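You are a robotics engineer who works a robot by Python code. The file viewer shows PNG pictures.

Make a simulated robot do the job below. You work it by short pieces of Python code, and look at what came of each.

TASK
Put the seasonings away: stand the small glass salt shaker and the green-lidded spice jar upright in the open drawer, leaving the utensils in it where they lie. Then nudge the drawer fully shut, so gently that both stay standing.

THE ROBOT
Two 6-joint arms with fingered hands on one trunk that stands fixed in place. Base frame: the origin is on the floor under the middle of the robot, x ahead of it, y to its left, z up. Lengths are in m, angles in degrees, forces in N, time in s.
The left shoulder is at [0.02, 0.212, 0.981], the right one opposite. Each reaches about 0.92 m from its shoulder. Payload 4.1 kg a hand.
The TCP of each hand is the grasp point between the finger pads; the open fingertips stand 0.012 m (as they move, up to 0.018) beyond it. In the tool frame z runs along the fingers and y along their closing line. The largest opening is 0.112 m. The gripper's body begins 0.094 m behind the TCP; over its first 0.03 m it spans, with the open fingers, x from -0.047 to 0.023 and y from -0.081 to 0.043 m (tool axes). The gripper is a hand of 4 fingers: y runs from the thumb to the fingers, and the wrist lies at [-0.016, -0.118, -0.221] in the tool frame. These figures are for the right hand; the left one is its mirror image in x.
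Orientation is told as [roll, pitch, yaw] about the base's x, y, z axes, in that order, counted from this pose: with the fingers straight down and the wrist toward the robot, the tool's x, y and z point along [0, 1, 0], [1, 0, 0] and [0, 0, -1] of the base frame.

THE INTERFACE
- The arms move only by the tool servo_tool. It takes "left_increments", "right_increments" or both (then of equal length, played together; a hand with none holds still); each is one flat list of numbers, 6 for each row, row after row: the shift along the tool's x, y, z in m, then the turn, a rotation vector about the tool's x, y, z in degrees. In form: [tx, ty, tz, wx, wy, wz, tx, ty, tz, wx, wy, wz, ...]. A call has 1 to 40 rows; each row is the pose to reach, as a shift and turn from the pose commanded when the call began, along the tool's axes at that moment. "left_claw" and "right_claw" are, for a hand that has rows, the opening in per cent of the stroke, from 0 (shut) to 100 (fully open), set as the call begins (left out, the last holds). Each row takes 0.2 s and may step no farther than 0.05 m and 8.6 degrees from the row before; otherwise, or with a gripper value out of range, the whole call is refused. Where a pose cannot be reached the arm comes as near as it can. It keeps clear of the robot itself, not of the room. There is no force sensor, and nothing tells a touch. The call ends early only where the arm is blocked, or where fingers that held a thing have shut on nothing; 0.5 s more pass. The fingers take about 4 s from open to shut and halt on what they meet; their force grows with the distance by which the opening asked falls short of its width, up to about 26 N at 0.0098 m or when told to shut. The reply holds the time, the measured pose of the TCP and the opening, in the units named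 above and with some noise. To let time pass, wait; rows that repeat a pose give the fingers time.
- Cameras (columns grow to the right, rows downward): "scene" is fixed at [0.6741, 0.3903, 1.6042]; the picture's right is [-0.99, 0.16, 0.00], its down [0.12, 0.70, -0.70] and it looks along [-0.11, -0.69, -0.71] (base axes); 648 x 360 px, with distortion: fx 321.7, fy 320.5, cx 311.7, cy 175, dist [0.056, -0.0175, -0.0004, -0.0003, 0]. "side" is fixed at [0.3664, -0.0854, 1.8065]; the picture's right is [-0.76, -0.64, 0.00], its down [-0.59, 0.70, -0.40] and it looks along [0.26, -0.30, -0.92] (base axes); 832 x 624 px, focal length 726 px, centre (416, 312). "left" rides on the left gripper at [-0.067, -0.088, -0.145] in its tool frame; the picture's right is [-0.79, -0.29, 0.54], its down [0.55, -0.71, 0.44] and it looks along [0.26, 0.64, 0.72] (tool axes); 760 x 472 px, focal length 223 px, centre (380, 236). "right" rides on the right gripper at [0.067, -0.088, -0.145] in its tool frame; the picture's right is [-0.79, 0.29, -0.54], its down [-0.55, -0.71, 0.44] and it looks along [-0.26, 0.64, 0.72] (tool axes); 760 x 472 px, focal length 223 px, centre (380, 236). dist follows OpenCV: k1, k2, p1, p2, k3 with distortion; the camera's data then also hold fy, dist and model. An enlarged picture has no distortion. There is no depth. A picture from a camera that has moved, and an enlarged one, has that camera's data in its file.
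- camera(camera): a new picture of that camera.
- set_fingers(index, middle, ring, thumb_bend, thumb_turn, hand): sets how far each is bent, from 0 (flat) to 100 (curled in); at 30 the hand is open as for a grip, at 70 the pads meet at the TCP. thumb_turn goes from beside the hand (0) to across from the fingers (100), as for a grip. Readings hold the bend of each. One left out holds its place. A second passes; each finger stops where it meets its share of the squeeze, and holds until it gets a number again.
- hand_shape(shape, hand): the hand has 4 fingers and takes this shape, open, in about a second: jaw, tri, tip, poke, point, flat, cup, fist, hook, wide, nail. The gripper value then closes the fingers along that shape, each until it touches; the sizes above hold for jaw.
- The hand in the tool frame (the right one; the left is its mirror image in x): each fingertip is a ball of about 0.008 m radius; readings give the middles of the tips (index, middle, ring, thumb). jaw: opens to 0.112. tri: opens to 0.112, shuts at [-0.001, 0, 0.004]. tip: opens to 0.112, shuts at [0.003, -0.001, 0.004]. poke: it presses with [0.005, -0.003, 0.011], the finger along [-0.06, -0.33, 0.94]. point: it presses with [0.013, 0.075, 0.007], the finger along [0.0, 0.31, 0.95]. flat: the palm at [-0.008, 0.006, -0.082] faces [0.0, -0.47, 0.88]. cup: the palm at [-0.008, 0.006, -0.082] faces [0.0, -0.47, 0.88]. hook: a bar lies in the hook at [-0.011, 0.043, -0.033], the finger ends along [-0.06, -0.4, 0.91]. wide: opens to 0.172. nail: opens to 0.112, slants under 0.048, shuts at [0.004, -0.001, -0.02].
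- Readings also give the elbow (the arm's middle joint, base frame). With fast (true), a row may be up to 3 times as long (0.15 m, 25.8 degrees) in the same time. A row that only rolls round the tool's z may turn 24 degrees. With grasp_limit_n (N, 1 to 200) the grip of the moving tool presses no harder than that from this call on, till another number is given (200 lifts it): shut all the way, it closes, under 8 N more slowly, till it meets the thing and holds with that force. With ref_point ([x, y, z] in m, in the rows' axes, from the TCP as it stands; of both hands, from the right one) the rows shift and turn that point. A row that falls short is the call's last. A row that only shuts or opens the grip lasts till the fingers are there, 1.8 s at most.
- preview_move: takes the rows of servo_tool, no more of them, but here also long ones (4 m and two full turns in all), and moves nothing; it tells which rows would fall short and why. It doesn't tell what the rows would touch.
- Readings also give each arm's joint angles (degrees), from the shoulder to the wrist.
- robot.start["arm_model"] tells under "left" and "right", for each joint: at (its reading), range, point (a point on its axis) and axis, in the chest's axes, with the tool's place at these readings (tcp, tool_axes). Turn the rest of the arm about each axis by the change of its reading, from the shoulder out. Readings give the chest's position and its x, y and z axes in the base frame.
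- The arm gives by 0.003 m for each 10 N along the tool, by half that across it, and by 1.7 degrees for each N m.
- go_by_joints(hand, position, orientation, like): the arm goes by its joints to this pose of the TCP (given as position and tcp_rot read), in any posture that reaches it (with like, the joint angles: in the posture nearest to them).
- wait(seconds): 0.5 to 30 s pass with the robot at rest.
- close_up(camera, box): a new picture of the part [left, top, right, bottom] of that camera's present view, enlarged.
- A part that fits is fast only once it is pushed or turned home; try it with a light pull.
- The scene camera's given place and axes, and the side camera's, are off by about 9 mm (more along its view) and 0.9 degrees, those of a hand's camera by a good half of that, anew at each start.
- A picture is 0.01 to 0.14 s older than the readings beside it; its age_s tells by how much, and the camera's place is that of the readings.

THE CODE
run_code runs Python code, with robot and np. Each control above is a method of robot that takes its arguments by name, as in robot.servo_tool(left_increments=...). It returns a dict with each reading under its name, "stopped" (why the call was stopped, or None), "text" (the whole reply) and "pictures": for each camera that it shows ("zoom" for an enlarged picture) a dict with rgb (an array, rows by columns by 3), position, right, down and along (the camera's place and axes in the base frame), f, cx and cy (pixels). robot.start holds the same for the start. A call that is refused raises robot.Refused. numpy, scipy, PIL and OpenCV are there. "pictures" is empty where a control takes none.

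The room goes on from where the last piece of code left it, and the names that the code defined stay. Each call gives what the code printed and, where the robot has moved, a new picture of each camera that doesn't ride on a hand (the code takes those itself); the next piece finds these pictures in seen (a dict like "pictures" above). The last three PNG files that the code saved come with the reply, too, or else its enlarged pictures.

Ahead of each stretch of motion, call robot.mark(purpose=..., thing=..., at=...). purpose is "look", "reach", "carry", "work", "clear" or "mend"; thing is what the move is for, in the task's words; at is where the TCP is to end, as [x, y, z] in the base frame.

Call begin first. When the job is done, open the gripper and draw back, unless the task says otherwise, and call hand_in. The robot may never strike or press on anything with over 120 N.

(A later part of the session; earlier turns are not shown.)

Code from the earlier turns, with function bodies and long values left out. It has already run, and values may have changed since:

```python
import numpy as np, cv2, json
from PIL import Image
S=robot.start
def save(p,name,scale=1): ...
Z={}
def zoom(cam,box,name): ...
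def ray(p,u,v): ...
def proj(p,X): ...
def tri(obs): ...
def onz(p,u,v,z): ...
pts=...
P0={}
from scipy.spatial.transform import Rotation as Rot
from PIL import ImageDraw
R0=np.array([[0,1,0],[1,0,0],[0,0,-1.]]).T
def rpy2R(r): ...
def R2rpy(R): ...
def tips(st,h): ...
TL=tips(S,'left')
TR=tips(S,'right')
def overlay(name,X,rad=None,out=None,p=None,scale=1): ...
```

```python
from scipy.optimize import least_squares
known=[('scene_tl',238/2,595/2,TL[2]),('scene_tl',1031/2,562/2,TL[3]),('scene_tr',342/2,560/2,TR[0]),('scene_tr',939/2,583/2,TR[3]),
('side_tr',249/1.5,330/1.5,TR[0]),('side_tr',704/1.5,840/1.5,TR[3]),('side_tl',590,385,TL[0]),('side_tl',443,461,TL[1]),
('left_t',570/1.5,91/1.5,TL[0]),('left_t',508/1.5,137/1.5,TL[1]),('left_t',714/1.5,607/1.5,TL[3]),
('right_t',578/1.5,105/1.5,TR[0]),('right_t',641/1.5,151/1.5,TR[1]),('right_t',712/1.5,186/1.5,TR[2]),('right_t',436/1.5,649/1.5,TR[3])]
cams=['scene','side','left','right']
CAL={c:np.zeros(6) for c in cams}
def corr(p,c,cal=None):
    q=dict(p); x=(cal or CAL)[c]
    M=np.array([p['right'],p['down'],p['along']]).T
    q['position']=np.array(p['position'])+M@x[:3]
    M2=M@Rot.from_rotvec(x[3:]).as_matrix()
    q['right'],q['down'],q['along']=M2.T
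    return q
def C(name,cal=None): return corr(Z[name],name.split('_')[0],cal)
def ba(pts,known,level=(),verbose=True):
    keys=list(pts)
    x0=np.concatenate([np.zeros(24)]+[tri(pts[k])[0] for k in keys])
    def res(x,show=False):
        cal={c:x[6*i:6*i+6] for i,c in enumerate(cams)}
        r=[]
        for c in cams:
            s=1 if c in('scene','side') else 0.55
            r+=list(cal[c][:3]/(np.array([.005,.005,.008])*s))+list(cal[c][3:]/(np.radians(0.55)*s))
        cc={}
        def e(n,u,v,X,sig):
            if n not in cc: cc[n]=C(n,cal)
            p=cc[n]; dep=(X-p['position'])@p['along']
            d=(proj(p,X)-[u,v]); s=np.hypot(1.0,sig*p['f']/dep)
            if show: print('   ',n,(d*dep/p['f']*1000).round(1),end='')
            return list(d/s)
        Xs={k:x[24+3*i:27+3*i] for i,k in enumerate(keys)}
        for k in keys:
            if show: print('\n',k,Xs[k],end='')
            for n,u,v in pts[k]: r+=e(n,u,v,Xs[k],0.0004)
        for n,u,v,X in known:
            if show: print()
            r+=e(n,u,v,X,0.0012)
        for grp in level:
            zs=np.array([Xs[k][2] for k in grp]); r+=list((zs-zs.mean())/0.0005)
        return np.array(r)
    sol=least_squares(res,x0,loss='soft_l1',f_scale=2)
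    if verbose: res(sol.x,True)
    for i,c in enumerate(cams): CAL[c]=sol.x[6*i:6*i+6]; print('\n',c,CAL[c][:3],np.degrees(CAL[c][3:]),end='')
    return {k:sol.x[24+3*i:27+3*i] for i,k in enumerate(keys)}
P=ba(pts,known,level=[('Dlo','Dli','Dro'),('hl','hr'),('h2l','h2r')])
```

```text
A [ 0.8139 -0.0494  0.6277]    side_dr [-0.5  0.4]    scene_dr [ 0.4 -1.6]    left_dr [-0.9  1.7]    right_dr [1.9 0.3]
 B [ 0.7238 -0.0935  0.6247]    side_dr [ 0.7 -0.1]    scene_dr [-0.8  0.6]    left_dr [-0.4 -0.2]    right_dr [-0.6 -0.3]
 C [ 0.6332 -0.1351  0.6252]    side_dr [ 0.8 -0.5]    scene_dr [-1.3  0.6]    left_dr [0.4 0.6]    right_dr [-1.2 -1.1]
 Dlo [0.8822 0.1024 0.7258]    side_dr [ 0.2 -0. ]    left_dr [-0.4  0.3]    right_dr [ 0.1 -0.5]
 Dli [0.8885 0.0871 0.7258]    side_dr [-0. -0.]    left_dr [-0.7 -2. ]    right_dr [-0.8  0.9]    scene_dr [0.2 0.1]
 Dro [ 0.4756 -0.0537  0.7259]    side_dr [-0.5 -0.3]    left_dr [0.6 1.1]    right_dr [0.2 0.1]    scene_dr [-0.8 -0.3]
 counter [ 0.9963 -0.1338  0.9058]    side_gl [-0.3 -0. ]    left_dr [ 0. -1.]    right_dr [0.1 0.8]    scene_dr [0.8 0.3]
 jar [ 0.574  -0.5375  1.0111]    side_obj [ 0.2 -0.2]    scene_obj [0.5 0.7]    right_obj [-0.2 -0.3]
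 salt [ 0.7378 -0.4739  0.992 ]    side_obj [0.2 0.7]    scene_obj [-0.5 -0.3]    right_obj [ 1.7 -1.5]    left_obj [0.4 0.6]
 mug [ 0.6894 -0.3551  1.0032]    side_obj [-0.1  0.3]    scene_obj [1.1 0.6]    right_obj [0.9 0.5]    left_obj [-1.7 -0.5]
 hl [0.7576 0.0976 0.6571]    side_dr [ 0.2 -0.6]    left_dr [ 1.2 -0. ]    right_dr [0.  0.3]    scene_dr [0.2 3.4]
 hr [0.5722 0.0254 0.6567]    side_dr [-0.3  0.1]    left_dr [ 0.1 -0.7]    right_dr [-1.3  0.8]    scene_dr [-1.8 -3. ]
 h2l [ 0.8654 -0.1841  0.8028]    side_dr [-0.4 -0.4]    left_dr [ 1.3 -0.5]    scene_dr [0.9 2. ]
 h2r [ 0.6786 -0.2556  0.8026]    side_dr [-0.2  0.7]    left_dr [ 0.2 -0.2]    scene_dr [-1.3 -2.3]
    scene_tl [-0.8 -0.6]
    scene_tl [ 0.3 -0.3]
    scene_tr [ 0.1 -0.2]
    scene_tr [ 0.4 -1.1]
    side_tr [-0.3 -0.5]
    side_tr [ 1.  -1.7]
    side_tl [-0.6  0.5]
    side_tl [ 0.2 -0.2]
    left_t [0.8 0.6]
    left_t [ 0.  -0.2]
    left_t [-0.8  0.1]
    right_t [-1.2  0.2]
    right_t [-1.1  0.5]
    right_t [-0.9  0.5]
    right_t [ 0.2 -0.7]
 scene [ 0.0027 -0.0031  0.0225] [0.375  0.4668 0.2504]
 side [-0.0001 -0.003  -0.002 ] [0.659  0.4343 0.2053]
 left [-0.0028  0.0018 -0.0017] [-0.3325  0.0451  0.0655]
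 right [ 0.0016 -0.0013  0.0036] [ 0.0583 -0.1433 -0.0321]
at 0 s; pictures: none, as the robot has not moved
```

```python
th=np.arctan2(*(P['Dlo']-P['Dro'])[[1,0]]); print(np.degrees(th))
U=np.array([np.cos(th),np.sin(th),0]); N=np.array([-np.sin(th),np.cos(th),0]); EZ=np.array([0,0,1.])
F=np.array([U,N,EZ]).T
def cab(X): return np.asarray(X)@F
def base(a,b,z): return F@np.array([a,b,z])
for k in P: print(k,cab(P[k]))
def T(obs): return tri([(C(n),u,v) for n,u,v in obs])
more={'floorFL':[('right_dr',165,174),('side_dr',190,390)],
'inTopFL':[('right_dr',143,133),('side_dr',152,372),('left_dr',199,293)],
'inTopFR':[('right_dr',114,363),('side_dr',567,525),('left_dr',458,371)],
'frontBotR':[('left_dr',513,439),('right_dr',112,433),('scene_dr',500,235)],
'topdrBotR':[('left_dr',576,119),('scene_dr',404,49)],
'mughandle':[('side_obj',345,368),('right_obj',331,195),('left_obj',287,155),('scene_obj',306,190)],
}
for k,o in more.items():
    X,e=T(o); print(k,X,cab(X),e)
# floor line along left wall
for z in (0.61,0.615,0.62):
    print(z,[cab(onz(C(n),u,v,z)).round(4).tolist() for n,u,v in [('right_dr',165,174),('right_dr',350,195),('side_dr',195,378),('side_dr',325,110),('left_dr',232,300),('left_dr',308,128)]])
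zoom('side',[346,180,426,250],'side_salt')
zoom('scene',[224,115,264,152],'scene_salt')
zoom('right',[310,150,360,195],'right_salt')
```

```text
20.99893473646597
A [ 0.7421 -0.3377  0.6277]
B [ 0.6422 -0.3467  0.6247]
C [ 0.5427 -0.353   0.6252]
Dlo [ 0.8603 -0.2206  0.7258]
Dli [ 0.8607 -0.2371  0.7258]
Dro [ 0.4247 -0.2206  0.7259]
counter [ 0.8822 -0.4819  0.9058]
jar [ 0.3433 -0.7075  1.0111]
salt [ 0.519  -0.7068  0.992 ]
mug [ 0.5163 -0.5786  1.0032]
hl [ 0.7423 -0.1803  0.6571]
hr [ 0.5433 -0.1813  0.6567]
h2l [ 0.7419 -0.482   0.8028]
h2r [ 0.542  -0.4818  0.8026]
floorFL [0.8516 0.0589 0.6176] [ 0.8162 -0.2502  0.6176] [0.0012, 0.0012]
inTopFL [0.8527 0.0595 0.6948] [ 0.8174 -0.25    0.6948] [0.0002, 0.0003, 0.0005]
inTopFR [ 0.5261 -0.0656  0.6946] [ 0.4677 -0.2498  0.6946] [0.001, 0.0006, 0.0006]
frontBotR [ 0.4738 -0.0527  0.5824] [ 0.4234 -0.219   0.5824] [0.0008, 0.0007, 0.0008]
topdrBotR [ 0.582  -0.3348  0.7298] [ 0.4234 -0.5211  0.7298] [0.0004, 0.0004]
mughandle [ 0.6454 -0.4074  0.9757] [ 0.4565 -0.6116  0.9757] [0.0046, 0.0088, 0.0047, 0.0021]
0.61 [[0.8238, -0.2489, 0.61], [0.8293, -0.4795, 0.61], [0.8194, -0.2597, 0.61], [0.8219, -0.5132, 0.61], [0.824, -0.2714, 0.61], [0.8199, -0.5898, 0.61]]
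0.615 [[0.8194, -0.2503, 0.615], [0.8249, -0.4793, 0.615], [0.8173, -0.2595, 0.615], [0.8198, -0.5119, 0.615], [0.8201, -0.2704, 0.615], [0.816, -0.5863, 0.615]]
0.62 [[0.815, -0.2518, 0.62], [0.8204, -0.4791, 0.62], [0.8152, -0.2593, 0.62], [0.8176, -0.5107, 0.62], [0.8162, -0.2694, 0.62], [0.8122, -0.5827, 0.62]]
side_salt {'position': array([ 0.3664, -0.0854,  1.8065]), 'right': array([-0.7646, -0.6445,  0.    ]), 'down': array([-0.5914,  0.7016, -0.3975]), 'along': array([ 0.2562, -0.304 , -0.9176]), 'f': np.float64(6470.0), 'cx': np.float64(683.4), 'cy': np.float64(1176.7), 'age_s': np.float64(0.07), 'rgb': (624, 832, 3)}
scene_salt {'position': array([0.6741, 0.3903, 1.6042]), 'right': array([-0.9869,  0.1616,  0.    ]), 'down': array([ 0.1153,  0.7043, -0.7004]), 'along': array([-0.1132, -0.6912, -0.7137]), 'f': np.float64(3120.8), 'cx': np.float64(977.7), 'cy': np.float64(581.7), 'age_s': np.float64(0.1), 'rgb': (359, 648, 3)}
right_salt {'position': array([ 0.3336, -0.3535,  1.3312]), 'right': array([-0.0143, -0.8426,  0.5382]), 'down': array([-0.8605, -0.2638, -0.4359]), 'along': array([ 0.5093, -0.4694, -0.7213]), 'f': np.float64(2340.6), 'cx': np.float64(852.0), 'cy': np.float64(902.0), 'age_s': np.float64(0.045), 'rgb': (472, 760, 3)}
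at 0 s; pictures: side_salt.png, scene_salt.png, right_salt.png
```

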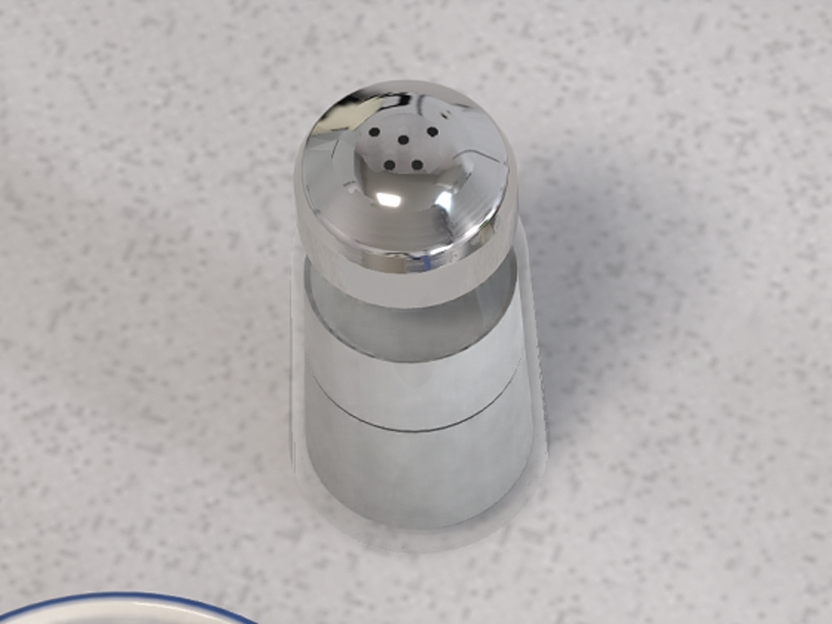

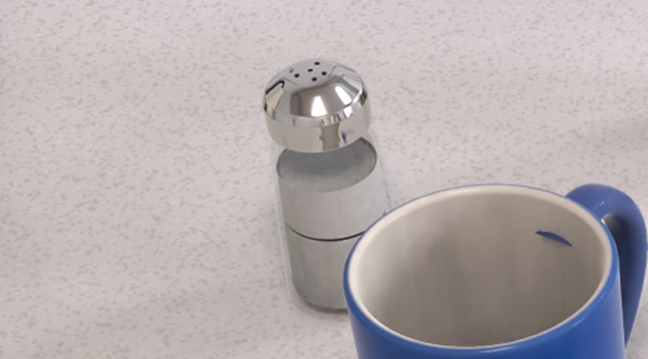

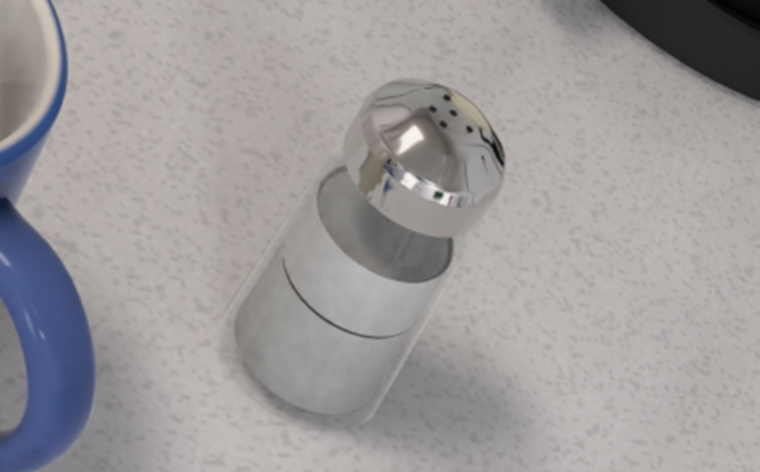

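```python
X,e=T([('side_salt',403,139.5),('scene_salt',310,70.5),('right_salt',453.5,113)]); print(X,cab(X),e); SALT=X
def circ(c,r,z,n=90):
    t=np.linspace(0,2*np.pi,n); return np.c_[c[0]+r*np.cos(t),c[1]+r*np.sin(t),np.full(n,z)]
def draw(p,curves,scale=1):
    im=Image.fromarray(np.asarray(p['rgb']).astype(np.uint8))
    if scale!=1: im=im.resize((int(im.width*scale),int(im.height*scale)),Image.LANCZOS)
    d=ImageDraw.Draw(im)
    for c in curves:
        for u,v in proj(p,c)*scale: d.ellipse([u-.6,v-.6,u+.6,v+.6],fill=(255,0,0))
    return im
def tile(ims,name):
    W=sum(i.width for i in ims);H=max(i.height for i in ims); o=Image.new('RGB',(W,H));x=0
    for i in ims: o.paste(i,(x,0)); x+=i.width
    o.save(name)
zoom('side',[470,205,550,285],'side_jar');zoom('scene',[272,94,312,136],'scene_jar');zoom('right',[335,213,385,260],'right_jar')
cs=[circ(SALT,0.0185,0.907),circ(SALT,0.0155,0.970),circ(SALT,0.0155,0.982)]
tile([draw(C('side_salt'),cs).crop((250,0,600,624)),draw(C('scene_salt'),cs,1.7).crop((400,0,720,610)),draw(C('right_salt'),cs,1.3).crop((250,0,700,610))],'salt_fit.png')
JAR=P['jar']
cs=[circ(JAR,0.021,0.907),circ(JAR,0.019,JAR[2]),circ(JAR,0.019,JAR[2]-0.02)]
tile([draw(C('side_jar'),cs).crop((230,0,600,624)),draw(C('scene_jar'),cs,1.7).crop((400,0,720,610)),draw(C('right_jar'),cs,1.3).crop((220,0,740,610))],'jar_fit.png')
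```

```text
[ 0.7376 -0.4728  0.9959] [ 0.5192 -0.7057  0.9959] [0.001, 0.0004, 0.0009]
side_jar {'position': array([ 0.3664, -0.0854,  1.8065]), 'right': array([-0.7646, -0.6445,  0.    ]), 'down': array([-0.5914,  0.7016, -0.3975]), 'along': array([ 0.2562, -0.304 , -0.9176]), 'f': np.float64(5661.3), 'cx': np.float64(-317.2), 'cy': np.float64(834.6), 'age_s': np.float64(0.07), 'rgb': (624, 832, 3)}
scene_jar {'position': array([0.6741, 0.3903, 1.6042]), 'right': array([-0.9869,  0.1616,  0.    ]), 'down': array([ 0.1153,  0.7043, -0.7004]), 'along': array([-0.1132, -0.6912, -0.7137]), 'f': np.float64(2760.5), 'cx': np.float64(492.6), 'cy': np.float64(694.6), 'age_s': np.float64(0.1), 'rgb': (359, 648, 3)}
right_jar {'position': array([ 0.3336, -0.3535,  1.3312]), 'right': array([-0.0143, -0.8426,  0.5382]), 'down': array([-0.8605, -0.2638, -0.4359]), 'along': array([ 0.5093, -0.4694, -0.7213]), 'f': np.float64(2241.0), 'cx': np.float64(580.9), 'cy': np.float64(231.0), 'age_s': np.float64(0.045), 'rgb': (472, 760, 3)}
at 0 s; pictures: right_jar.png, salt_fit.png, jar_fit.png
```

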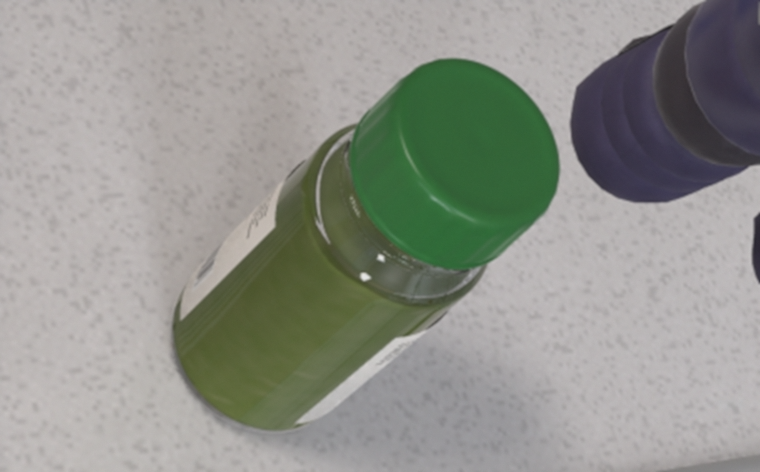

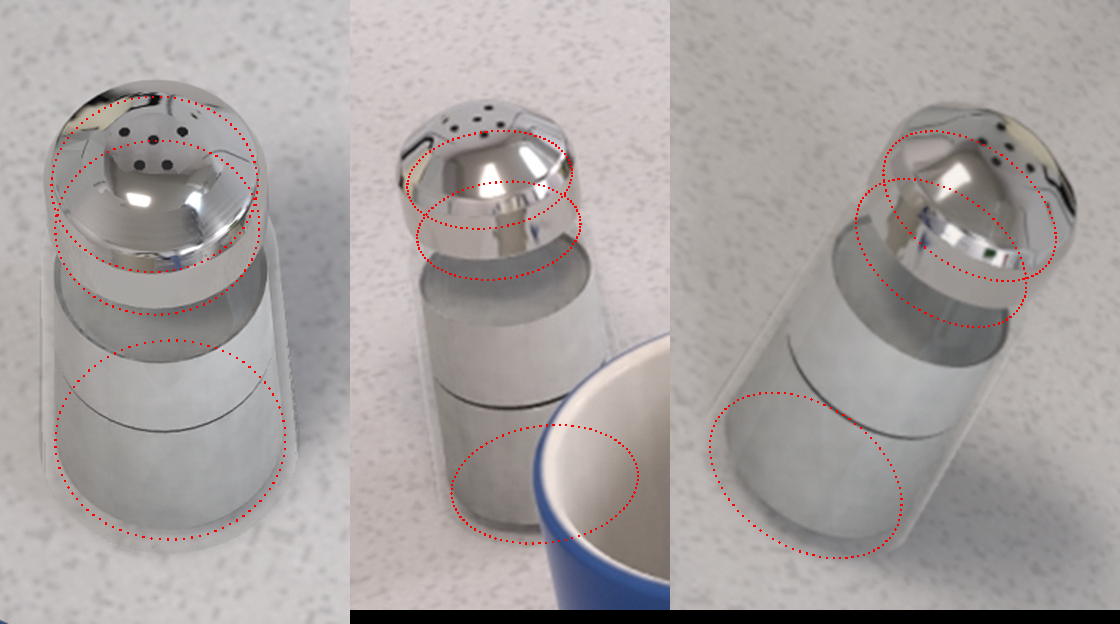

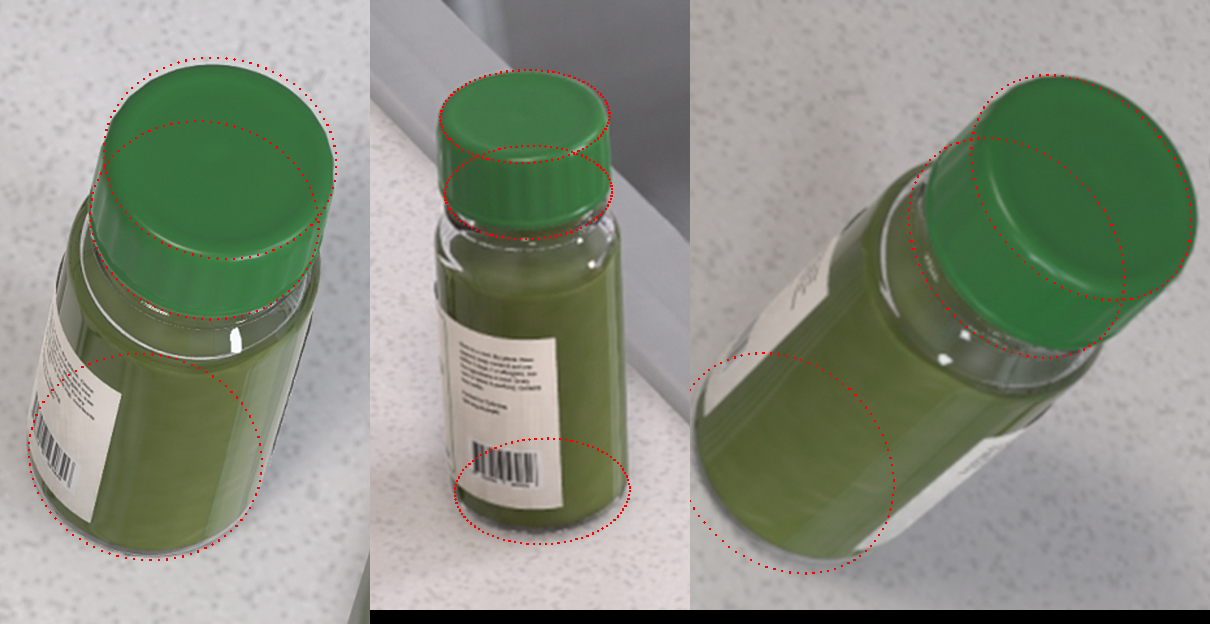

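```python
Z['side_0']=S['pictures']['side'];Z['scene_0']=S['pictures']['scene'];Z['right_0']=S['pictures']['right'];Z['left_0']=S['pictures']['left']
for k,o in {'kh_top':[('side_0',375,15),('scene_0',189,71.5),('right_0',625/1.5,165/1.5)],'kh_bot':[('side_0',383,78),('scene_0',199.5,103.5),('right_0',588/1.5,230/1.5)],
 'kswitch':[('side_0',317,131),('scene_0',189,133),('right_obj',484,57)],'kknob':[('scene_0',137,66),('right_dr',693,47)]}.items():
    X,e=T(o); print(k,X,cab(X),e)
AM=S['arm_model']; CH=np.array(S['chest position'])
def fk(h,q):
    m=AM[h]; R=np.eye(3); t=np.zeros(3); ps=[]
    for i in range(7):
        p=np.array(m['point'][i]); a=np.array(m['axis'][i]); ps.append(R@p+t+CH)
        if np.linalg.norm(a)<.5: continue
        Ri=Rot.from_rotvec(a/np.linalg.norm(a)*np.radians(q[i]-m['at'][i])).as_matrix()
        t=R@(p-Ri@p)+t; R=R@Ri
    return R@np.array(m['tcp'])+t+CH, R@np.array(m['tool_axes']).T, np.array(ps)
def ik(h,p,R,q0):
    idx=[0,1,3,4,5,6]
    def f(x):
        q=np.zeros(7);q[idx]=x; pp,RR,_=fk(h,q)
        return np.r_[(pp-p)*5,Rot.from_matrix(RR@R.T).as_rotvec()]
    s=least_squares(f,np.array(q0,float)[idx]); q=np.zeros(7);q[idx]=s.x
    return q,np.linalg.norm(s.fun)
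q=S['right_joint angles']
for nm,p,r in [('salt',[*SALT[:2],0.962],[0,0,-15]),('salt up',[*SALT[:2],1.09],[0,0,-15]),('over',base(0.64,-0.45,1.08),[0,0,5]),('saltpl',base(0.695,-0.30,0.672),[0,0,21]),
   ('jar',[*JAR[:2],0.97],[0,0,-20]),('jarover',base(0.55,-0.37,0.97),[0,0,10]),('jarpl',base(0.58,-0.30,0.68),[0,0,21])]:
    q,e=ik('right',np.array(p),rpy2R(r),q); print(nm,np.array(p),q.round(1),round(e,4)); print(cab(fk('right',q)[2][3:]).round(3).tolist())
print(cab(TL),cab(fk('left',S['left_joint angles'])[2]))
```

```text
kh_top [ 0.877  -0.609   1.1126] [ 0.6005 -0.8828  1.1126] [0.0088, 0.0076, 0.007]
kh_bot [ 0.8802 -0.63    0.9794] [ 0.5959 -0.9036  0.9794] [0.0028, 0.0015, 0.0019]
kswitch [ 0.9137 -0.5186  0.9416] [ 0.6672 -0.8116  0.9416] [0.0026, 0.0015, 0.0014]
kknob [ 1.0083 -0.58    1.145 ] [ 0.7335 -0.9028  1.145 ] [0.0002, 0.0002]
salt [ 0.7376 -0.4728  0.962 ] [  9.5  60.4   0.   18.1 -22.   58.6   2.8] 0.0473
[[0.219, -0.425, 1.104], [0.282, -0.482, 1.15], [0.404, -0.64, 1.177], [0.44, -0.666, 1.123]]
salt up [ 0.7376 -0.4728  1.09  ] [  5.1  51.5   0.   18.7 -25.4  61.3   4.7] 0.1971
[[0.2, -0.407, 1.162], [0.257, -0.459, 1.22], [0.376, -0.61, 1.28], [0.415, -0.641, 1.231]]
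over [ 0.7588 -0.1908  1.08  ] [-15.2  58.6   0.   18.5 -24.7  65.5   5.6] 0.1134
[[0.256, -0.297, 1.163], [0.327, -0.324, 1.223], [0.493, -0.42, 1.284], [0.538, -0.434, 1.232]]
saltpl [ 0.7563 -0.031   0.672 ] [-13.2 105.3   0.   -6.6 -15.1  49.5  -7.4] 0.0
[[0.303, -0.215, 0.882], [0.394, -0.236, 0.911], [0.577, -0.317, 0.893], [0.619, -0.317, 0.837]]
jar [ 0.574  -0.5375  0.97  ] [ 18.4  78.7   0.  -45.6 -15.6 101.3 -14.5] 0.0
[[0.228, -0.447, 0.975], [0.231, -0.489, 1.062], [0.243, -0.642, 1.191], [0.275, -0.67, 1.135]]
jarover [ 0.6461 -0.1483  0.97  ] [-17.3  93.1   0.  -50.  -20.7 103.  -10.2] 0.0
[[0.316, -0.218, 0.965], [0.339, -0.25, 1.054], [0.431, -0.364, 1.191], [0.472, -0.372, 1.135]]
jarpl [ 0.649  -0.0722  0.68  ] [-12.2 126.2   0.  -57.4 -11.1  78.5 -16. ] 0.0
[[0.248, -0.172, 0.766], [0.309, -0.205, 0.834], [0.462, -0.317, 0.901], [0.504, -0.317, 0.845]]
[[ 0.4776 -0.2029  1.0945]
 [ 0.4941 -0.1864  1.0944]
 [ 0.5089 -0.17    1.098 ]
 [ 0.3908 -0.1086  1.0964]] [[ 0.0746  0.1383  0.8287]
 [ 0.0944  0.1899  0.9801]
 [ 0.1215  0.1982  1.0881]
 [ 0.1997  0.1844  1.339 ]
 [ 0.2417  0.0976  1.3476]
 [ 0.361  -0.0617  1.3195]
 [ 0.3923 -0.0898  1.2636]]
at 0 s; pictures: none, as the robot has not moved
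```

```python
def ik(h,p,R,q0):
    idx=[0,1,3,4,5,6]
    lo=np.array([-129,-84,19,-164,-115,-172.]);hi=np.array([129,118,147,164,115,172.])
    def f(x):
        q=np.zeros(7);q[idx]=x; pp,RR,_=fk(h,q)
        return np.r_[(pp-p)*5,Rot.from_matrix(RR@R.T).as_rotvec()]
    s=least_squares(f,np.clip(np.array(q0,float)[idx],lo+5,hi-1),bounds=(lo,hi)); q=np.zeros(7);q[idx]=s.x
    return q,np.linalg.norm(s.fun)
def ori(yaw,beta=0,pitch=0):
    # yaw: heading of tool y (base); beta: lean about tool y (index side up); pitch: fingers raised forward
    R=rpy2R([0,0,yaw])
    return R@Rot.from_rotvec([-np.radians(pitch),0,0]).as_matrix()@Rot.from_rotvec([0,np.radians(beta),0]).as_matrix()
print(ori(0,25),ori(0,0,45))
q0=S['right_joint angles']
def show(nm,p,R):
    q,e=ik('right',np.array(p),R,q0); print(nm,np.array(p),q.round(1),round(e,4),cab(fk('right',q)[2][3:6]).round(3).tolist())
for b in (25,30):
  for y in (-45,-55,-65):
    show(f'salt {y} {b}',[*SALT[:2],0.96],ori(y,b)); show('   pre',[SALT[0]-0.03,SALT[1]-0.01,1.04],ori(y,b)); show('   up',[SALT[0]-0.03,SALT[1]+0.02,1.075],ori(y,b))
for y in (-30,-15,0):
    show(f'edge {y}',base(0.58,-0.45,1.06),ori(y-15,25)); show('  pl',base(0.695,-0.30,0.67),ori(y,25));show('  pl up',base(0.695,-0.30,0.80),ori(y,25))
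show('jar',[*JAR[:2],0.97],ori(-25)); show('jar up',[*JAR[:2],1.08],ori(-25)); show('jarpl',base(0.58,-0.30,0.68),ori(15)); show('jarpl up',base(0.58,-0.30,0.85),ori(15))
for y,pt in ((-25,50),(-35,60),(-45,60)):
    for b in (-0.19,-0.52): show(f'push {y} {pt} {b}',base(0.60,b,0.70),ori(y,0,pt))
```

```text
[[ 0.      1.      0.    ]
 [ 0.9063  0.      0.4226]
 [ 0.4226  0.     -0.9063]] [[ 0.      0.7071  0.7071]
 [ 1.      0.      0.    ]
 [ 0.      0.7071 -0.7071]]
salt -45 25 [ 0.7376 -0.4728  0.96  ] [ 12.4  46.4   0.   53.2 -29.2  33.7  50.7] 0.0 [[0.161, -0.438, 1.175], [0.238, -0.496, 1.188], [0.372, -0.642, 1.154]]
   pre [ 0.7076 -0.4828  1.04  ] [ 11.   40.4   0.   48.4 -24.6  44.   44.9] 0.0 [[0.14, -0.429, 1.207], [0.211, -0.487, 1.237], [0.34, -0.64, 1.234]]
   up [ 0.7076 -0.4528  1.075 ] [  6.9  39.    0.   47.  -27.1  48.3  48.3] 0.0 [[0.142, -0.412, 1.22], [0.214, -0.466, 1.256], [0.351, -0.612, 1.269]]
salt -55 25 [ 0.7376 -0.4728  0.96  ] [ 11.1  44.5   0.   62.  -48.7  32.1  77.4] 0.0 [[0.157, -0.432, 1.187], [0.238, -0.485, 1.189], [0.385, -0.617, 1.154]]
   pre [ 0.7076 -0.4828  1.04  ] [  9.2  38.2   0.   57.5 -39.9  41.3  67. ] 0.0 [[0.134, -0.42, 1.22], [0.211, -0.474, 1.241], [0.354, -0.616, 1.234]]
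   up [ 0.7076 -0.4528  1.075 ] [  5.   37.1   0.   55.  -40.6  46.6  68.3] 0.0 [[0.137, -0.404, 1.231], [0.215, -0.454, 1.259], [0.364, -0.588, 1.269]]
salt -65 25 [ 0.7376 -0.4728  0.96  ] [  9.6  44.6   0.   64.9 -61.   36.8  97.1] 0.0 [[0.161, -0.426, 1.188], [0.245, -0.476, 1.187], [0.403, -0.595, 1.154]]
   pre [ 0.7076 -0.4828  1.04  ] [  7.4  38.    0.   61.3 -51.8  44.3  85.8] 0.0 [[0.137, -0.413, 1.223], [0.217, -0.464, 1.239], [0.371, -0.594, 1.234]]
   up [ 0.7076 -0.4528  1.075 ] [  3.1  37.4   0.   58.  -50.8  50.1  85.1] 0.0 [[0.142, -0.397, 1.233], [0.223, -0.443, 1.257], [0.382, -0.566, 1.269]]
salt -45 30 [ 0.7376 -0.4728  0.96  ] [ 13.8  44.9   0.   56.2 -23.6  28.7  48.4] 0.0 [[0.152, -0.443, 1.18], [0.228, -0.501, 1.19], [0.357, -0.649, 1.143]]
   pre [ 0.7076 -0.4828  1.04  ] [ 12.5  38.4   0.   52.3 -19.5  38.8  43.6] 0.0 [[0.127, -0.432, 1.214], [0.199, -0.492, 1.24], [0.325, -0.647, 1.223]]
   up [ 0.7076 -0.4528  1.075 ] [  8.4  36.5   0.   52.1 -23.1  42.3  48.3] 0.0 [[0.127, -0.416, 1.228], [0.2, -0.471, 1.26], [0.336, -0.619, 1.258]]
salt -55 30 [ 0.7376 -0.4728  0.96  ] [ 12.8  42.3   0.   67.9 -51.   24.6  82.9] 0.0 [[0.143, -0.437, 1.195], [0.224, -0.491, 1.19], [0.369, -0.621, 1.143]]
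   pre [ 0.7076 -0.4828  1.04  ] [ 10.6  35.6   0.   63.3 -39.   34.1  69.7] 0.0 [[0.119, -0.423, 1.229], [0.197, -0.478, 1.243], [0.338, -0.62, 1.223]]
   up [ 0.7076 -0.4528  1.075 ] [  6.4  34.1   0.   61.8 -40.2  39.1  71.9] 0.0 [[0.12, -0.406, 1.241], [0.199, -0.457, 1.263], [0.348, -0.592, 1.258]]
salt -65 30 [ 0.7376 -0.4728  0.96  ] [ 11.6  41.9   0.   72.3 -68.5  29.2 107.7] 0.0 [[0.145, -0.432, 1.198], [0.227, -0.482, 1.188], [0.386, -0.597, 1.143]]
   pre [ 0.7076 -0.4828  1.04  ] [  9.   34.9   0.   68.9 -55.2  36.4  92.9] 0.0 [[0.119, -0.416, 1.234], [0.2, -0.468, 1.242], [0.355, -0.595, 1.223]]
   up [ 0.7076 -0.4528  1.075 ] [  4.6  33.8   0.   66.3 -53.7  42.   92.2] 0.0 [[0.121, -0.4, 1.245], [0.205, -0.447, 1.261], [0.365, -0.567, 1.258]]
edge -30 [ 0.7027 -0.2123  1.06  ] [-14.3  33.9   0.   80.5 -59.6  41.8  98.1] 0.0 [[0.142, -0.329, 1.271], [0.238, -0.34, 1.276], [0.433, -0.386, 1.254]]
  pl [ 0.7563 -0.031   0.67  ] [  -6.    78.1    0.    72.1 -125.9   23.8  156.9] 0.0 [[0.296, -0.317, 1.032], [0.376, -0.318, 0.978], [0.536, -0.277, 0.864]]
  pl up [ 0.7563 -0.031   0.8   ] [ -12.5   64.2    0.    79.1 -102.9   24.2  137.7] 0.0 [[0.272, -0.304, 1.128], [0.36, -0.301, 1.087], [0.536, -0.277, 0.994]]
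edge -15 [ 0.7027 -0.2123  1.06  ] [-11.7  33.7   0.   76.  -42.5  35.3  69.7] 0.0 [[0.14, -0.34, 1.268], [0.234, -0.358, 1.279], [0.421, -0.426, 1.254]]
  pl [ 0.7563 -0.031   0.67  ] [  -1.2   78.2    0.    66.8 -140.4    9.2  155.5] 0.0 [[0.287, -0.345, 1.021], [0.37, -0.356, 0.972], [0.536, -0.318, 0.864]]
  pl up [ 0.7563 -0.031   0.8   ] [  -9.    63.8    0.    77.1 -100.5   11.2  121.3] 0.0 [[0.267, -0.324, 1.123], [0.356, -0.327, 1.083], [0.536, -0.318, 0.994]]
edge 0 [ 0.7027 -0.2123  1.06  ] [ -8.9  36.7   0.   63.2 -17.2  40.1  33.9] 0.0 [[0.154, -0.349, 1.253], [0.244, -0.376, 1.278], [0.421, -0.468, 1.254]]
  pl [ 0.7563 -0.031   0.67  ] [ -4.2  79.5   0.   63.6 -74.8  -1.5  81.2] 0.0 [[0.295, -0.325, 1.02], [0.38, -0.334, 0.975], [0.546, -0.359, 0.864]]
  pl up [ 0.7563 -0.031   0.8   ] [ -7.1  64.    0.   75.8 -87.4   0.4  96.2] 0.0552 [[0.266, -0.334, 1.117], [0.354, -0.341, 1.079], [0.532, -0.352, 0.986]]
jar [ 0.574  -0.5375  0.97  ] [ 18.6  25.1   0.   84.6 -38.3  30.2  26.7] 0.0 [[0.051, -0.427, 1.261], [0.126, -0.488, 1.255], [0.249, -0.634, 1.191]]
jar up [ 0.574  -0.5375  1.08  ] [ 13.5  24.6   0.   63.  -28.3  51.6  14.7] 0.0 [[0.059, -0.413, 1.269], [0.127, -0.475, 1.3], [0.249, -0.634, 1.301]]
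jarpl [ 0.649  -0.0722  0.68  ] [  -0.8   64.3    0.    93.5 -150.    15.7  127.7] 0.0 [[0.256, -0.369, 1.102], [0.328, -0.37, 1.037], [0.461, -0.304, 0.901]]
jarpl up [ 0.649  -0.0722  0.85  ] [-13.   46.2   0.   99.9 -89.5  14.8  76.6] 0.0 [[0.204, -0.324, 1.22], [0.289, -0.319, 1.175], [0.461, -0.304, 1.071]]
push -25 50 -0.19 [0.6282 0.0376 0.7   ] [ -27.5   91.7    0.    90.4 -127.7   96.7  163.5] 0.0 [[0.313, -0.158, 0.995], [0.357, -0.126, 0.914], [0.417, -0.025, 0.752]]
push -25 50 -0.52 [ 0.7465 -0.2705  0.7   ] [ -0.8  80.2   0.   75.5  26.4 -73.6 -28.8] 0.0 [[0.289, -0.344, 1.008], [0.363, -0.346, 0.945], [0.418, -0.355, 0.752]]
push -35 60 -0.19 [0.6282 0.0376 0.7   ] [ -30.1  102.3    0.    72.2 -120.1  105.4  157.9] 0.0 [[0.304, -0.123, 0.933], [0.358, -0.089, 0.86], [0.446, 0.009, 0.708]]
push -35 60 -0.52 [ 0.7465 -0.2705  0.7   ] [ -3.1  89.8   0.   61.5  32.6 -84.  -33. ] 0.0 [[0.301, -0.31, 0.954], [0.38, -0.314, 0.898], [0.446, -0.321, 0.708]]
push -45 60 -0.19 [0.6282 0.0376 0.7   ] [ -32.8  109.5    0.    53.  -111.2  105.2  147.5] 0.0 [[0.29, -0.096, 0.894], [0.358, -0.061, 0.835], [0.483, 0.032, 0.708]]
push -45 60 -0.52 [ 0.7465 -0.2705  0.7   ] [ -5.7  94.7   0.   47.3  43.5 -83.6 -42. ] 0.0 [[0.305, -0.283, 0.93], [0.392, -0.29, 0.887], [0.483, -0.298, 0.708]]
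at 0 s; pictures: none, as the robot has not moved
```

```python
def jac(h,q):
    p,R,_=fk(h,q); J=[]
    for i in [0,1,3,4,5,6]:
        qq=np.array(q,float);qq[i]+=0.01; p2,R2,_=fk(h,qq)
        J.append(np.r_[(p2-p)/0.3,Rot.from_matrix(R2@R.T).as_rotvec()]/np.radians(0.01))
    return np.array(J).T
def blend(W,rad):
    # W: waypoints [x,y,z,yaw,beta,pitch]; corners rounded by quadratic beziers
    W=[np.array(w,float) for w in W]; out=[W[0]]
    if np.isscalar(rad): rad=[rad]*(len(W)-2)
    for i in range(1,len(W)-1):
        l1=np.linalg.norm((W[i]-W[i-1])[:3]); l2=np.linalg.norm((W[i+1]-W[i])[:3]); r=rad[i-1]
        f1=min(r/l1,0.5 if i>1 else 0.8); f2=min(r/l2,0.5 if i<len(W)-2 else 0.8)
        A=W[i]+(W[i-1]-W[i])*f1; B=W[i]+(W[i+1]-W[i])*f2
        s=out[-1]; out+=[s+(A-s)*t for t in np.linspace(0,1,40)[1:]]
        out+=[(1-t)**2*A+2*t*(1-t)*W[i]+t*t*B for t in np.linspace(0,1,40)[1:]]
    s=out[-1]; out+=[s+(W[-1]-s)*t for t in np.linspace(0,1,60)[1:]]
    return np.array(out)
def timed(D,v=0.18,acc=0.25,dec=0.2,w=28):
    d=np.diff(D,axis=0); ds=np.maximum(np.linalg.norm(d[:,:3],axis=1),np.linalg.norm(d[:,3:],axis=1)*v/w)
    keep=np.r_[True,ds>1e-7]; D=D[keep]; s=np.r_[0,np.cumsum(ds[ds>1e-7])]; Ltot=s[-1]
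    ss=np.linspace(0,Ltot,2000); vv=np.minimum(v,np.minimum(np.sqrt(2*acc*ss),np.sqrt(2*dec*np.maximum(Ltot-ss,0))))
    t=np.r_[0,np.cumsum(np.diff(ss)/((vv[1:]+vv[:-1])/2))]
    n=int(np.ceil(t[-1]/0.2)); sk=np.interp(np.linspace(0,t[-1],n+1)[1:],t,ss)
    return np.array([np.interp(sk,s,D[:,j]) for j in range(D.shape[1])]).T
def path(W,rad=0.06,**k): return timed(blend(W,rad),**k)
def sim(tr,q,h='right',every=3,pr=True):
    q=np.array(q,float); mx=0; Q=[]
    for i,w in enumerate(tr):
        q2,e=ik(h,w[:3],ori(*w[3:]),q); dq=np.abs(q2-q).max(); q=q2; mx=max(mx,dq); Q.append(q)
        if pr and (i%every==0 or i==len(tr)-1): print(i,cab(w[:3]).round(3),w[3:].round(0),q.round(0),'e',round(e,3),'dq',round(dq,1),'sv',round(np.linalg.svd(jac(h,q))[1][-1],3),cab(fk(h,q)[2][4:6]).round(2).tolist())
    print('rows',len(tr),'max dq',round(mx,1)); return q
def rows(tr,cur):
    p0,Rc=cur; out=[]
    for w in tr:
        out+=list(Rc.T@(w[:3]-p0))+list(np.degrees(Rot.from_matrix(Rc.T@ori(*w[3:])).as_rotvec()))
    return [float(x) for x in out]
CUR={'right':(np.array([0.3927,-0.4477,1.1852]),ori(-20.8)),'left':(np.array([0.4637,0.0150,1.0982]),ori(-20.8))}
CW={'right':np.array([0.3927,-0.4477,1.1852,-20.8,0,0]),'left':np.array([0.4637,0.0150,1.0982,-20.8,0,0])}
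def wp(a,b,z,yaw,beta=0,pitch=0): return np.r_[base(a,b,z),yaw,beta,pitch]
sa,sb=cab(SALT)[:2]; ja,jb=cab(JAR)[:2]
t1=path([CW['right'],wp(sa-0.07,sb,1.12,-45,25),wp(sa-0.015,sb-0.004,1.04,-48,25),wp(sa,sb,0.96,-48,25)])
q=sim(t1,q0)
t2=path([t1[-1],wp(sa-0.005,sb,1.10,-48,25),wp(0.66,-0.34,1.08,-32,25),wp(0.695,-0.305,0.84,-30,25),wp(0.695,-0.305,0.67,-30,25)],rad=[0.04,0.1,0.06])
q=sim(t2,q)
t3=path([t2[-1],wp(0.685,-0.305,0.84,-30,25),wp(0.58,-0.37,1.06,-30,15),wp(ja,jb,1.10,-30,0),wp(ja,jb,0.97,-30,0)],rad=[0.06,0.1,0.06])
q=sim(t3,q)
for yw in (-10,0):
    t4=path([t3[-1],wp(ja,jb,1.08,-30,0),wp(0.53,-0.34,1.05,yw-5,0),wp(0.58,-0.305,0.85,yw,0),wp(0.58,-0.305,0.68,yw,0)],rad=[0.05,0.1,0.06])
    qq=sim(t4,q)
```

```text
0 [ 0.21  -0.561  1.184] [-21.   0.   0.] [ -0.  -7.   0.  92. -33.  61.  22.] e 0.0 dq 0.8 sv 0.286 [[-0.04, -0.37, 1.37], [0.11, -0.5, 1.41]]
3 [ 0.271 -0.598  1.168] [-27.   7.   0.] [  4.   3.   0.  82. -29.  57.  26.] e 0.0 dq 4.7 sv 0.263 [[0.02, -0.4, 1.37], [0.16, -0.54, 1.39]]
6 [ 0.361 -0.652  1.144] [-36.  16.   0.] [  8.  18.   0.  65. -25.  54.  33.] e 0.0 dq 6.6 sv 0.212 [[0.1, -0.44, 1.33], [0.23, -0.59, 1.35]]
9 [ 0.449 -0.701  1.109] [-45.  24.   0.] [ 10.  36.   0.  41. -22.  55.  40.] e 0.0 dq 7.1 sv 0.121 [[0.18, -0.48, 1.27], [0.3, -0.64, 1.3]]
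12 [ 0.505 -0.708  1.021] [-48.  25.   0.] [ 11.  44.   0.  47. -29.  43.  51.] e 0.0 dq 5.4 sv 0.126 [[0.23, -0.49, 1.22], [0.36, -0.64, 1.22]]
15 [ 0.518 -0.706  0.964] [-48.  25.   0.] [ 12.  45.   0.  56. -35.  33.  58.] e 0.0 dq 1.9 sv 0.127 [[0.24, -0.49, 1.19], [0.37, -0.63, 1.16]]
16 [ 0.519 -0.706  0.96 ] [-48.  25.   0.] [ 12.  46.   0.  56. -35.  32.  59.] e 0.0 dq 0.6 sv 0.126 [[0.24, -0.49, 1.19], [0.38, -0.63, 1.15]]
rows 17 max dq 8.6
0 [ 0.519 -0.706  0.965] [-48.  25.   0.] [ 12.  46.   0.  56. -35.  33.  58.] e 0.0 dq 0.9 sv 0.127 [[0.24, -0.49, 1.19], [0.38, -0.63, 1.16]]
3 [ 0.516 -0.706  1.035] [-48.  25.   0.] [  9.  47.   0.  37. -27.  49.  49.] e 0.0 dq 10.6 sv 0.09 [[0.24, -0.48, 1.21], [0.37, -0.63, 1.23]]
6 [ 0.535 -0.653  1.097] [-46.  25.   0.] [  2.  51.   0.  20. -27.  64.  46.] e 0.0 dq 2.9 sv 0.005 [[0.26, -0.44, 1.23], [0.39, -0.59, 1.29]]
9 [ 0.574 -0.556  1.092] [-41.  25.   0.] [ -6.  40.   0.  52. -37.  49.  63.] e 0.0 dq 5.0 sv 0.143 [[0.25, -0.4, 1.27], [0.42, -0.5, 1.29]]
12 [ 0.613 -0.458  1.086] [-37.  25.   0.] [-14.  41.   0.  59. -43.  47.  72.] e 0.0 dq 2.7 sv 0.159 [[0.27, -0.34, 1.27], [0.46, -0.42, 1.28]]
15 [ 0.651 -0.366  1.062] [-33.  25.   0.] [-21.  46.   0.  61. -47.  45.  80.] e 0.0 dq 3.4 sv 0.158 [[0.3, -0.29, 1.26], [0.49, -0.33, 1.26]]
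18 [ 0.676 -0.324  0.972] [-31.  25.   0.] [-20.  50.   0.  72. -62.  34.  98.] e 0.0 dq 7.0 sv 0.141 [[0.32, -0.28, 1.21], [0.52, -0.3, 1.17]]
21 [ 0.69  -0.31   0.869] [-30.  25.   0.] [-16.  58.   0.  79. -86.  26. 122.] e 0.0 dq 8.5 sv 0.121 [[0.35, -0.29, 1.14], [0.53, -0.29, 1.06]]
24 [ 0.695 -0.305  0.764] [-30.  25.   0.] [ -10.   68.    0.   78. -111.   24.  144.] e 0.0 dq 7.9 sv 0.136 [[0.36, -0.31, 1.06], [0.54, -0.28, 0.96]]
27 [ 0.695 -0.305  0.685] [-30.  25.   0.] [  -6.   76.    0.   73. -124.   23.  155.] e 0.0 dq 2.6 sv 0.152 [[0.37, -0.32, 0.99], [0.54, -0.28, 0.88]]
29 [ 0.695 -0.305  0.67 ] [-30.  25.   0.] [  -6.   78.    0.   72. -126.   23.  157.] e 0.0 dq 0.5 sv 0.154 [[0.38, -0.32, 0.98], [0.54, -0.28, 0.86]]
rows 30 max dq 19.6
0 [ 0.695 -0.305  0.675] [-30.  25.   0.] [  -6.   77.    0.   72. -126.   23.  156.] e 0.0 dq 0.6 sv 0.153 [[0.38, -0.32, 0.98], [0.54, -0.28, 0.87]]
3 [ 0.69  -0.305  0.748] [-30.  25.   0.] [  -9.   69.    0.   79. -116.   24.  149.] e 0.0 dq 4.9 sv 0.145 [[0.36, -0.32, 1.05], [0.53, -0.28, 0.94]]
6 [ 0.676 -0.311  0.853] [-30.  24.   0.] [-14.  57.   0.  84. -94.  25. 129.] e 0.0 dq 8.0 sv 0.129 [[0.34, -0.3, 1.13], [0.52, -0.29, 1.05]]
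9 [ 0.634 -0.337  0.948] [-30.  20.   0.] [-18.  46.   0.  85. -71.  32. 105.] e 0.0 dq 8.1 sv 0.151 [[0.3, -0.3, 1.21], [0.49, -0.3, 1.15]]
12 [ 0.584 -0.376  1.032] [-30.  16.   0.] [-20.  36.   0.  82. -56.  43.  84.] e 0.0 dq 6.1 sv 0.196 [[0.25, -0.3, 1.27], [0.45, -0.33, 1.24]]
15 [ 0.522 -0.452  1.07 ] [-30.  11.   0.] [-15.  29.   0.  81. -50.  47.  70.] e 0.0 dq 4.4 sv 0.217 [[0.21, -0.34, 1.3], [0.4, -0.4, 1.28]]
18 [ 0.461 -0.54   1.08 ] [-30.   7.   0.] [ -6.  24.   0.  80. -45.  48.  55.] e 0.0 dq 5.1 sv 0.221 [[0.17, -0.39, 1.31], [0.35, -0.48, 1.3]]
21 [ 0.4   -0.627  1.09 ] [-30.   4.   0.] [  3.  23.   0.  73. -39.  51.  38.] e 0.0 dq 5.9 sv 0.216 [[0.15, -0.43, 1.31], [0.3, -0.55, 1.31]]
24 [ 0.346 -0.704  1.067] [-30.   0.   0.] [ 13.  24.   0.  69. -35.  48.  25.] e 0.0 dq 4.2 sv 0.203 [[0.13, -0.47, 1.3], [0.26, -0.62, 1.29]]
27 [ 0.343 -0.707  0.986] [-30.   0.   0.] [ 17.  24.   0.  84. -43.  33.  35.] e 0.0 dq 3.5 sv 0.171 [[0.13, -0.48, 1.26], [0.26, -0.63, 1.21]]
29 [ 0.343 -0.707  0.97 ] [-30.   0.   0.] [ 18.  25.   0.  87. -46.  31.  38.] e 0.0 dq 0.8 sv 0.158 [[0.13, -0.48, 1.25], [0.26, -0.63, 1.19]]
rows 30 max dq 8.2
0 [ 0.343 -0.707  0.975] [-30.   0.   0.] [ 18.  25.   0.  86. -45.  32.  37.] e 0.0 dq 0.9 sv 0.163 [[0.13, -0.48, 1.26], [0.26, -0.63, 1.2]]
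3 [ 0.344 -0.706  1.048] [-30.   0.   0.] [ 14.  24.   0.  73. -36.  45.  27.] e 0.0 dq 6.3 sv 0.203 [[0.13, -0.47, 1.29], [0.26, -0.62, 1.27]]
6 [ 0.387 -0.622  1.073] [-27.   0.   0.] [  3.  20.   0.  80. -43.  47.  38.] e 0.0 dq 5.3 sv 0.221 [[0.13, -0.42, 1.31], [0.29, -0.55, 1.29]]
9 [ 0.435 -0.526  1.065] [-23.   0.   0.] [ -7.  21.   0.  89. -50.  47.  52.] e 0.0 dq 4.2 sv 0.232 [[0.15, -0.38, 1.31], [0.34, -0.46, 1.29]]
12 [ 0.484 -0.431  1.057] [-19.   0.   0.] [-17.  25.   0.  91. -54.  48.  62.] e 0.0 dq 3.3 sv 0.239 [[0.19, -0.33, 1.31], [0.38, -0.37, 1.28]]
15 [ 0.532 -0.348  1.016] [-15.   0.   0.] [-24.  32.   0.  92. -59.  46.  71.] e 0.0 dq 4.0 sv 0.227 [[0.23, -0.29, 1.28], [0.43, -0.29, 1.24]]
18 [ 0.563 -0.317  0.919] [-12.   0.   0.] [-21.  41.   0.  98. -75.  36.  88.] e 0.0 dq 6.5 sv 0.185 [[0.27, -0.28, 1.22], [0.45, -0.27, 1.14]]
21 [ 0.579 -0.305  0.814] [-10.   0.   0.] [-15.  51.   0. 100. -99.  31. 109.] e 0.0 dq 8.3 sv 0.174 [[0.31, -0.3, 1.15], [0.47, -0.26, 1.04]]
24 [ 0.58  -0.305  0.716] [-10.   0.   0.] [ -10.   61.    0.   99. -119.   32.  127.] e 0.0 dq 4.9 sv 0.202 [[0.33, -0.31, 1.07], [0.47, -0.26, 0.94]]
27 [ 0.58  -0.305  0.68 ] [-10.   0.   0.] [  -8.   66.    0.   97. -124.   33.  131.] e 0.0 dq 0.6 sv 0.214 [[0.34, -0.32, 1.04], [0.47, -0.26, 0.9]]
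rows 28 max dq 8.3
0 [ 0.343 -0.707  0.975] [-30.   0.   0.] [ 18.  25.   0.  86. -45.  32.  37.] e 0.0 dq 0.9 sv 0.163 [[0.13, -0.48, 1.26], [0.26, -0.63, 1.2]]
3 [ 0.344 -0.706  1.048] [-30.   0.   0.] [ 14.  24.   0.  73. -36.  45.  27.] e 0.0 dq 6.3 sv 0.203 [[0.13, -0.47, 1.29], [0.26, -0.62, 1.27]]
6 [ 0.387 -0.622  1.073] [-24.   0.   0.] [  4.  20.   0.  80. -40.  46.  34.] e 0.0 dq 4.5 sv 0.22 [[0.13, -0.43, 1.31], [0.29, -0.55, 1.29]]
9 [ 0.435 -0.526  1.065] [-18.   0.   0.] [ -7.  20.   0.  89. -46.  44.  44.] e 0.0 dq 3.4 sv 0.225 [[0.15, -0.38, 1.31], [0.33, -0.47, 1.29]]
12 [ 0.484 -0.431  1.057] [-11.   0.   0.] [-16.  24.   0.  91. -50.  44.  51.] e 0.0 dq 3.1 sv 0.226 [[0.18, -0.34, 1.31], [0.37, -0.38, 1.28]]
15 [ 0.532 -0.348  1.016] [-5.  0.  0.] [-22.  31.   0.  93. -55.  40.  59.] e 0.0 dq 3.6 sv 0.204 [[0.22, -0.3, 1.28], [0.42, -0.31, 1.24]]
18 [ 0.563 -0.317  0.919] [-2.  0.  0.] [-19.  40.   0.  99. -75.  29.  78.] e 0.0 dq 8.2 sv 0.15 [[0.27, -0.3, 1.23], [0.45, -0.29, 1.14]]
21 [ 0.579 -0.305  0.814] [-0.  0.  0.] [ -13.   50.    0.  101. -105.   24.  104.] e 0.0 dq 10.5 sv 0.144 [[0.3, -0.31, 1.15], [0.46, -0.28, 1.04]]
24 [ 0.58  -0.305  0.716] [0. 0. 0.] [  -6.   60.    0.   99. -128.   26.  124.] e 0.0 dq 5.5 sv 0.183 [[0.33, -0.34, 1.07], [0.46, -0.28, 0.94]]
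27 [ 0.58  -0.305  0.68 ] [0. 0. 0.] [  -5.   65.    0.   97. -134.   27.  129.] e 0.0 dq 0.6 sv 0.198 [[0.33, -0.34, 1.04], [0.46, -0.28, 0.9]]
rows 28 max dq 10.5
at 0 s; pictures: none, as the robot has not moved
```

```python
print('spout',cab(T([('right_t',1100/1.5,625/1.5),('side_0',822,162),('scene_tr',545/2,250/2)])[0]))
def status(r,h='right'):
    print('t',r['clock'],'stopped',r['stopped'],h,np.array(r[h+'_position']),'cab',cab(r[h+'_position']),'err',np.array(r[h+'_position'])-CUR[h][0],
      'rot err',np.degrees(Rot.from_matrix(rpy2R(r[h+'_tcp_rot'])@CUR[h][1].T).as_rotvec()).round(2),'w',r[h+'_gripper_width'],r[h+'_bend'],r[h+'_fingertips'],r[h+'_joint angles'])
def go(tr,left=None,**k):
    global LAST
    a=dict(k)
    if tr is not None: a['right_increments']=rows(tr,CUR['right'])
    if left is not None: a['left_increments']=rows(left,CUR['left'])
    r=robot.servo_tool(**a); LAST=r
    for h,t in (('right',tr),('left',left)):
        if t is not None:
            CW[h]=np.array(t[-1]); CUR[h]=(CW[h][:3].copy(),ori(*CW[h][3:])); status(r,h)
    if r['stopped']: print(r['text'])
    return r
t1=path([CW['right'],wp(sa-0.06,sb,1.115,-46,25),wp(sa-0.012,sb-0.002,1.035,-48,25)],rad=0.06)
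n=len(t1); s=np.clip(np.arange(1,n+1)/(n-2),0,1); s=s*s*(3-2*s)
tl=CW['left']+np.outer(s,np.array([0.42,0.17,1.11,-20.8,0,0])-CW['left'])
sim(t1,q0); sim(tl,S['left_joint angles'],'left',every=6)
print(robot.preview_move(right_increments=rows(t1,CUR['right']),left_increments=rows(tl,CUR['left']))['text'])
```

```text
spout [ 0.0282 -0.8354  1.1192]
0 [ 0.21  -0.561  1.184] [-21.   0.   0.] [ -0.  -7.   0.  92. -33.  61.  23.] e 0.0 dq 0.8 sv 0.286 [[-0.04, -0.37, 1.37], [0.11, -0.5, 1.41]]
3 [ 0.271 -0.596  1.167] [-27.   6.   0.] [  4.   3.   0.  83. -30.  57.  27.] e 0.0 dq 4.6 sv 0.264 [[0.02, -0.4, 1.37], [0.16, -0.54, 1.39]]
6 [ 0.361 -0.648  1.142] [-36.  15.   0.] [  8.  18.   0.  66. -26.  54.  34.] e 0.0 dq 6.2 sv 0.215 [[0.1, -0.44, 1.33], [0.23, -0.59, 1.35]]
9 [ 0.449 -0.697  1.11 ] [-45.  23.   0.] [  9.  35.   0.  43. -23.  55.  41.] e 0.0 dq 7.4 sv 0.127 [[0.18, -0.47, 1.28], [0.31, -0.63, 1.31]]
12 [ 0.499 -0.707  1.048] [-48.  25.   0.] [ 10.  44.   0.  41. -27.  48.  48.] e 0.0 dq 2.2 sv 0.111 [[0.23, -0.48, 1.23], [0.36, -0.64, 1.24]]
14 [ 0.507 -0.708  1.035] [-48.  25.   0.] [ 10.  45.   0.  42. -28.  47.  49.] e 0.0 dq 0.4 sv 0.111 [[0.23, -0.48, 1.22], [0.36, -0.64, 1.23]]
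rows 15 max dq 8.5
0 [ 0.439 -0.149  1.098] [-21.   0.   0.] [-42.  15.   0. 105. -40.  43.  41.] e 0.0 dq 0.4 sv 0.253 [[0.24, 0.1, 1.35], [0.36, -0.06, 1.32]]
6 [ 0.447 -0.063  1.105] [-21.   0.   0.] [-36.   5.   0. 111. -35.  43.  31.] e 0.0 dq 2.5 sv 0.26 [[0.23, 0.17, 1.35], [0.37, 0.03, 1.33]]
12 [0.453 0.008 1.11 ] [-21.   0.   0.] [-30.  -2.   0. 113. -29.  44.  19.] e 0.0 dq 0.5 sv 0.265 [[0.22, 0.22, 1.35], [0.38, 0.1, 1.33]]
14 [0.453 0.008 1.11 ] [-21.   0.   0.] [-30.  -2.   0. 113. -29.  44.  19.] e 0.0 dq 0.0 sv 0.265 [[0.22, 0.22, 1.35], [0.38, 0.1, 1.33]]
rows 15 max dq 2.7
every row is in reach
left fingertips at the last pose, as now bent (base frame): [[0.475, 0.137, 1.107], [0.484, 0.158, 1.107], [0.492, 0.179, 1.111], [0.36, 0.193, 1.109]]
right fingertips at the last pose, as now bent (base frame): [[0.779, -0.516, 1.037], [0.764, -0.531, 1.028], [0.747, -0.546, 1.022], [0.685, -0.43, 1.034]]
at 0 s; pictures: scene, side
```

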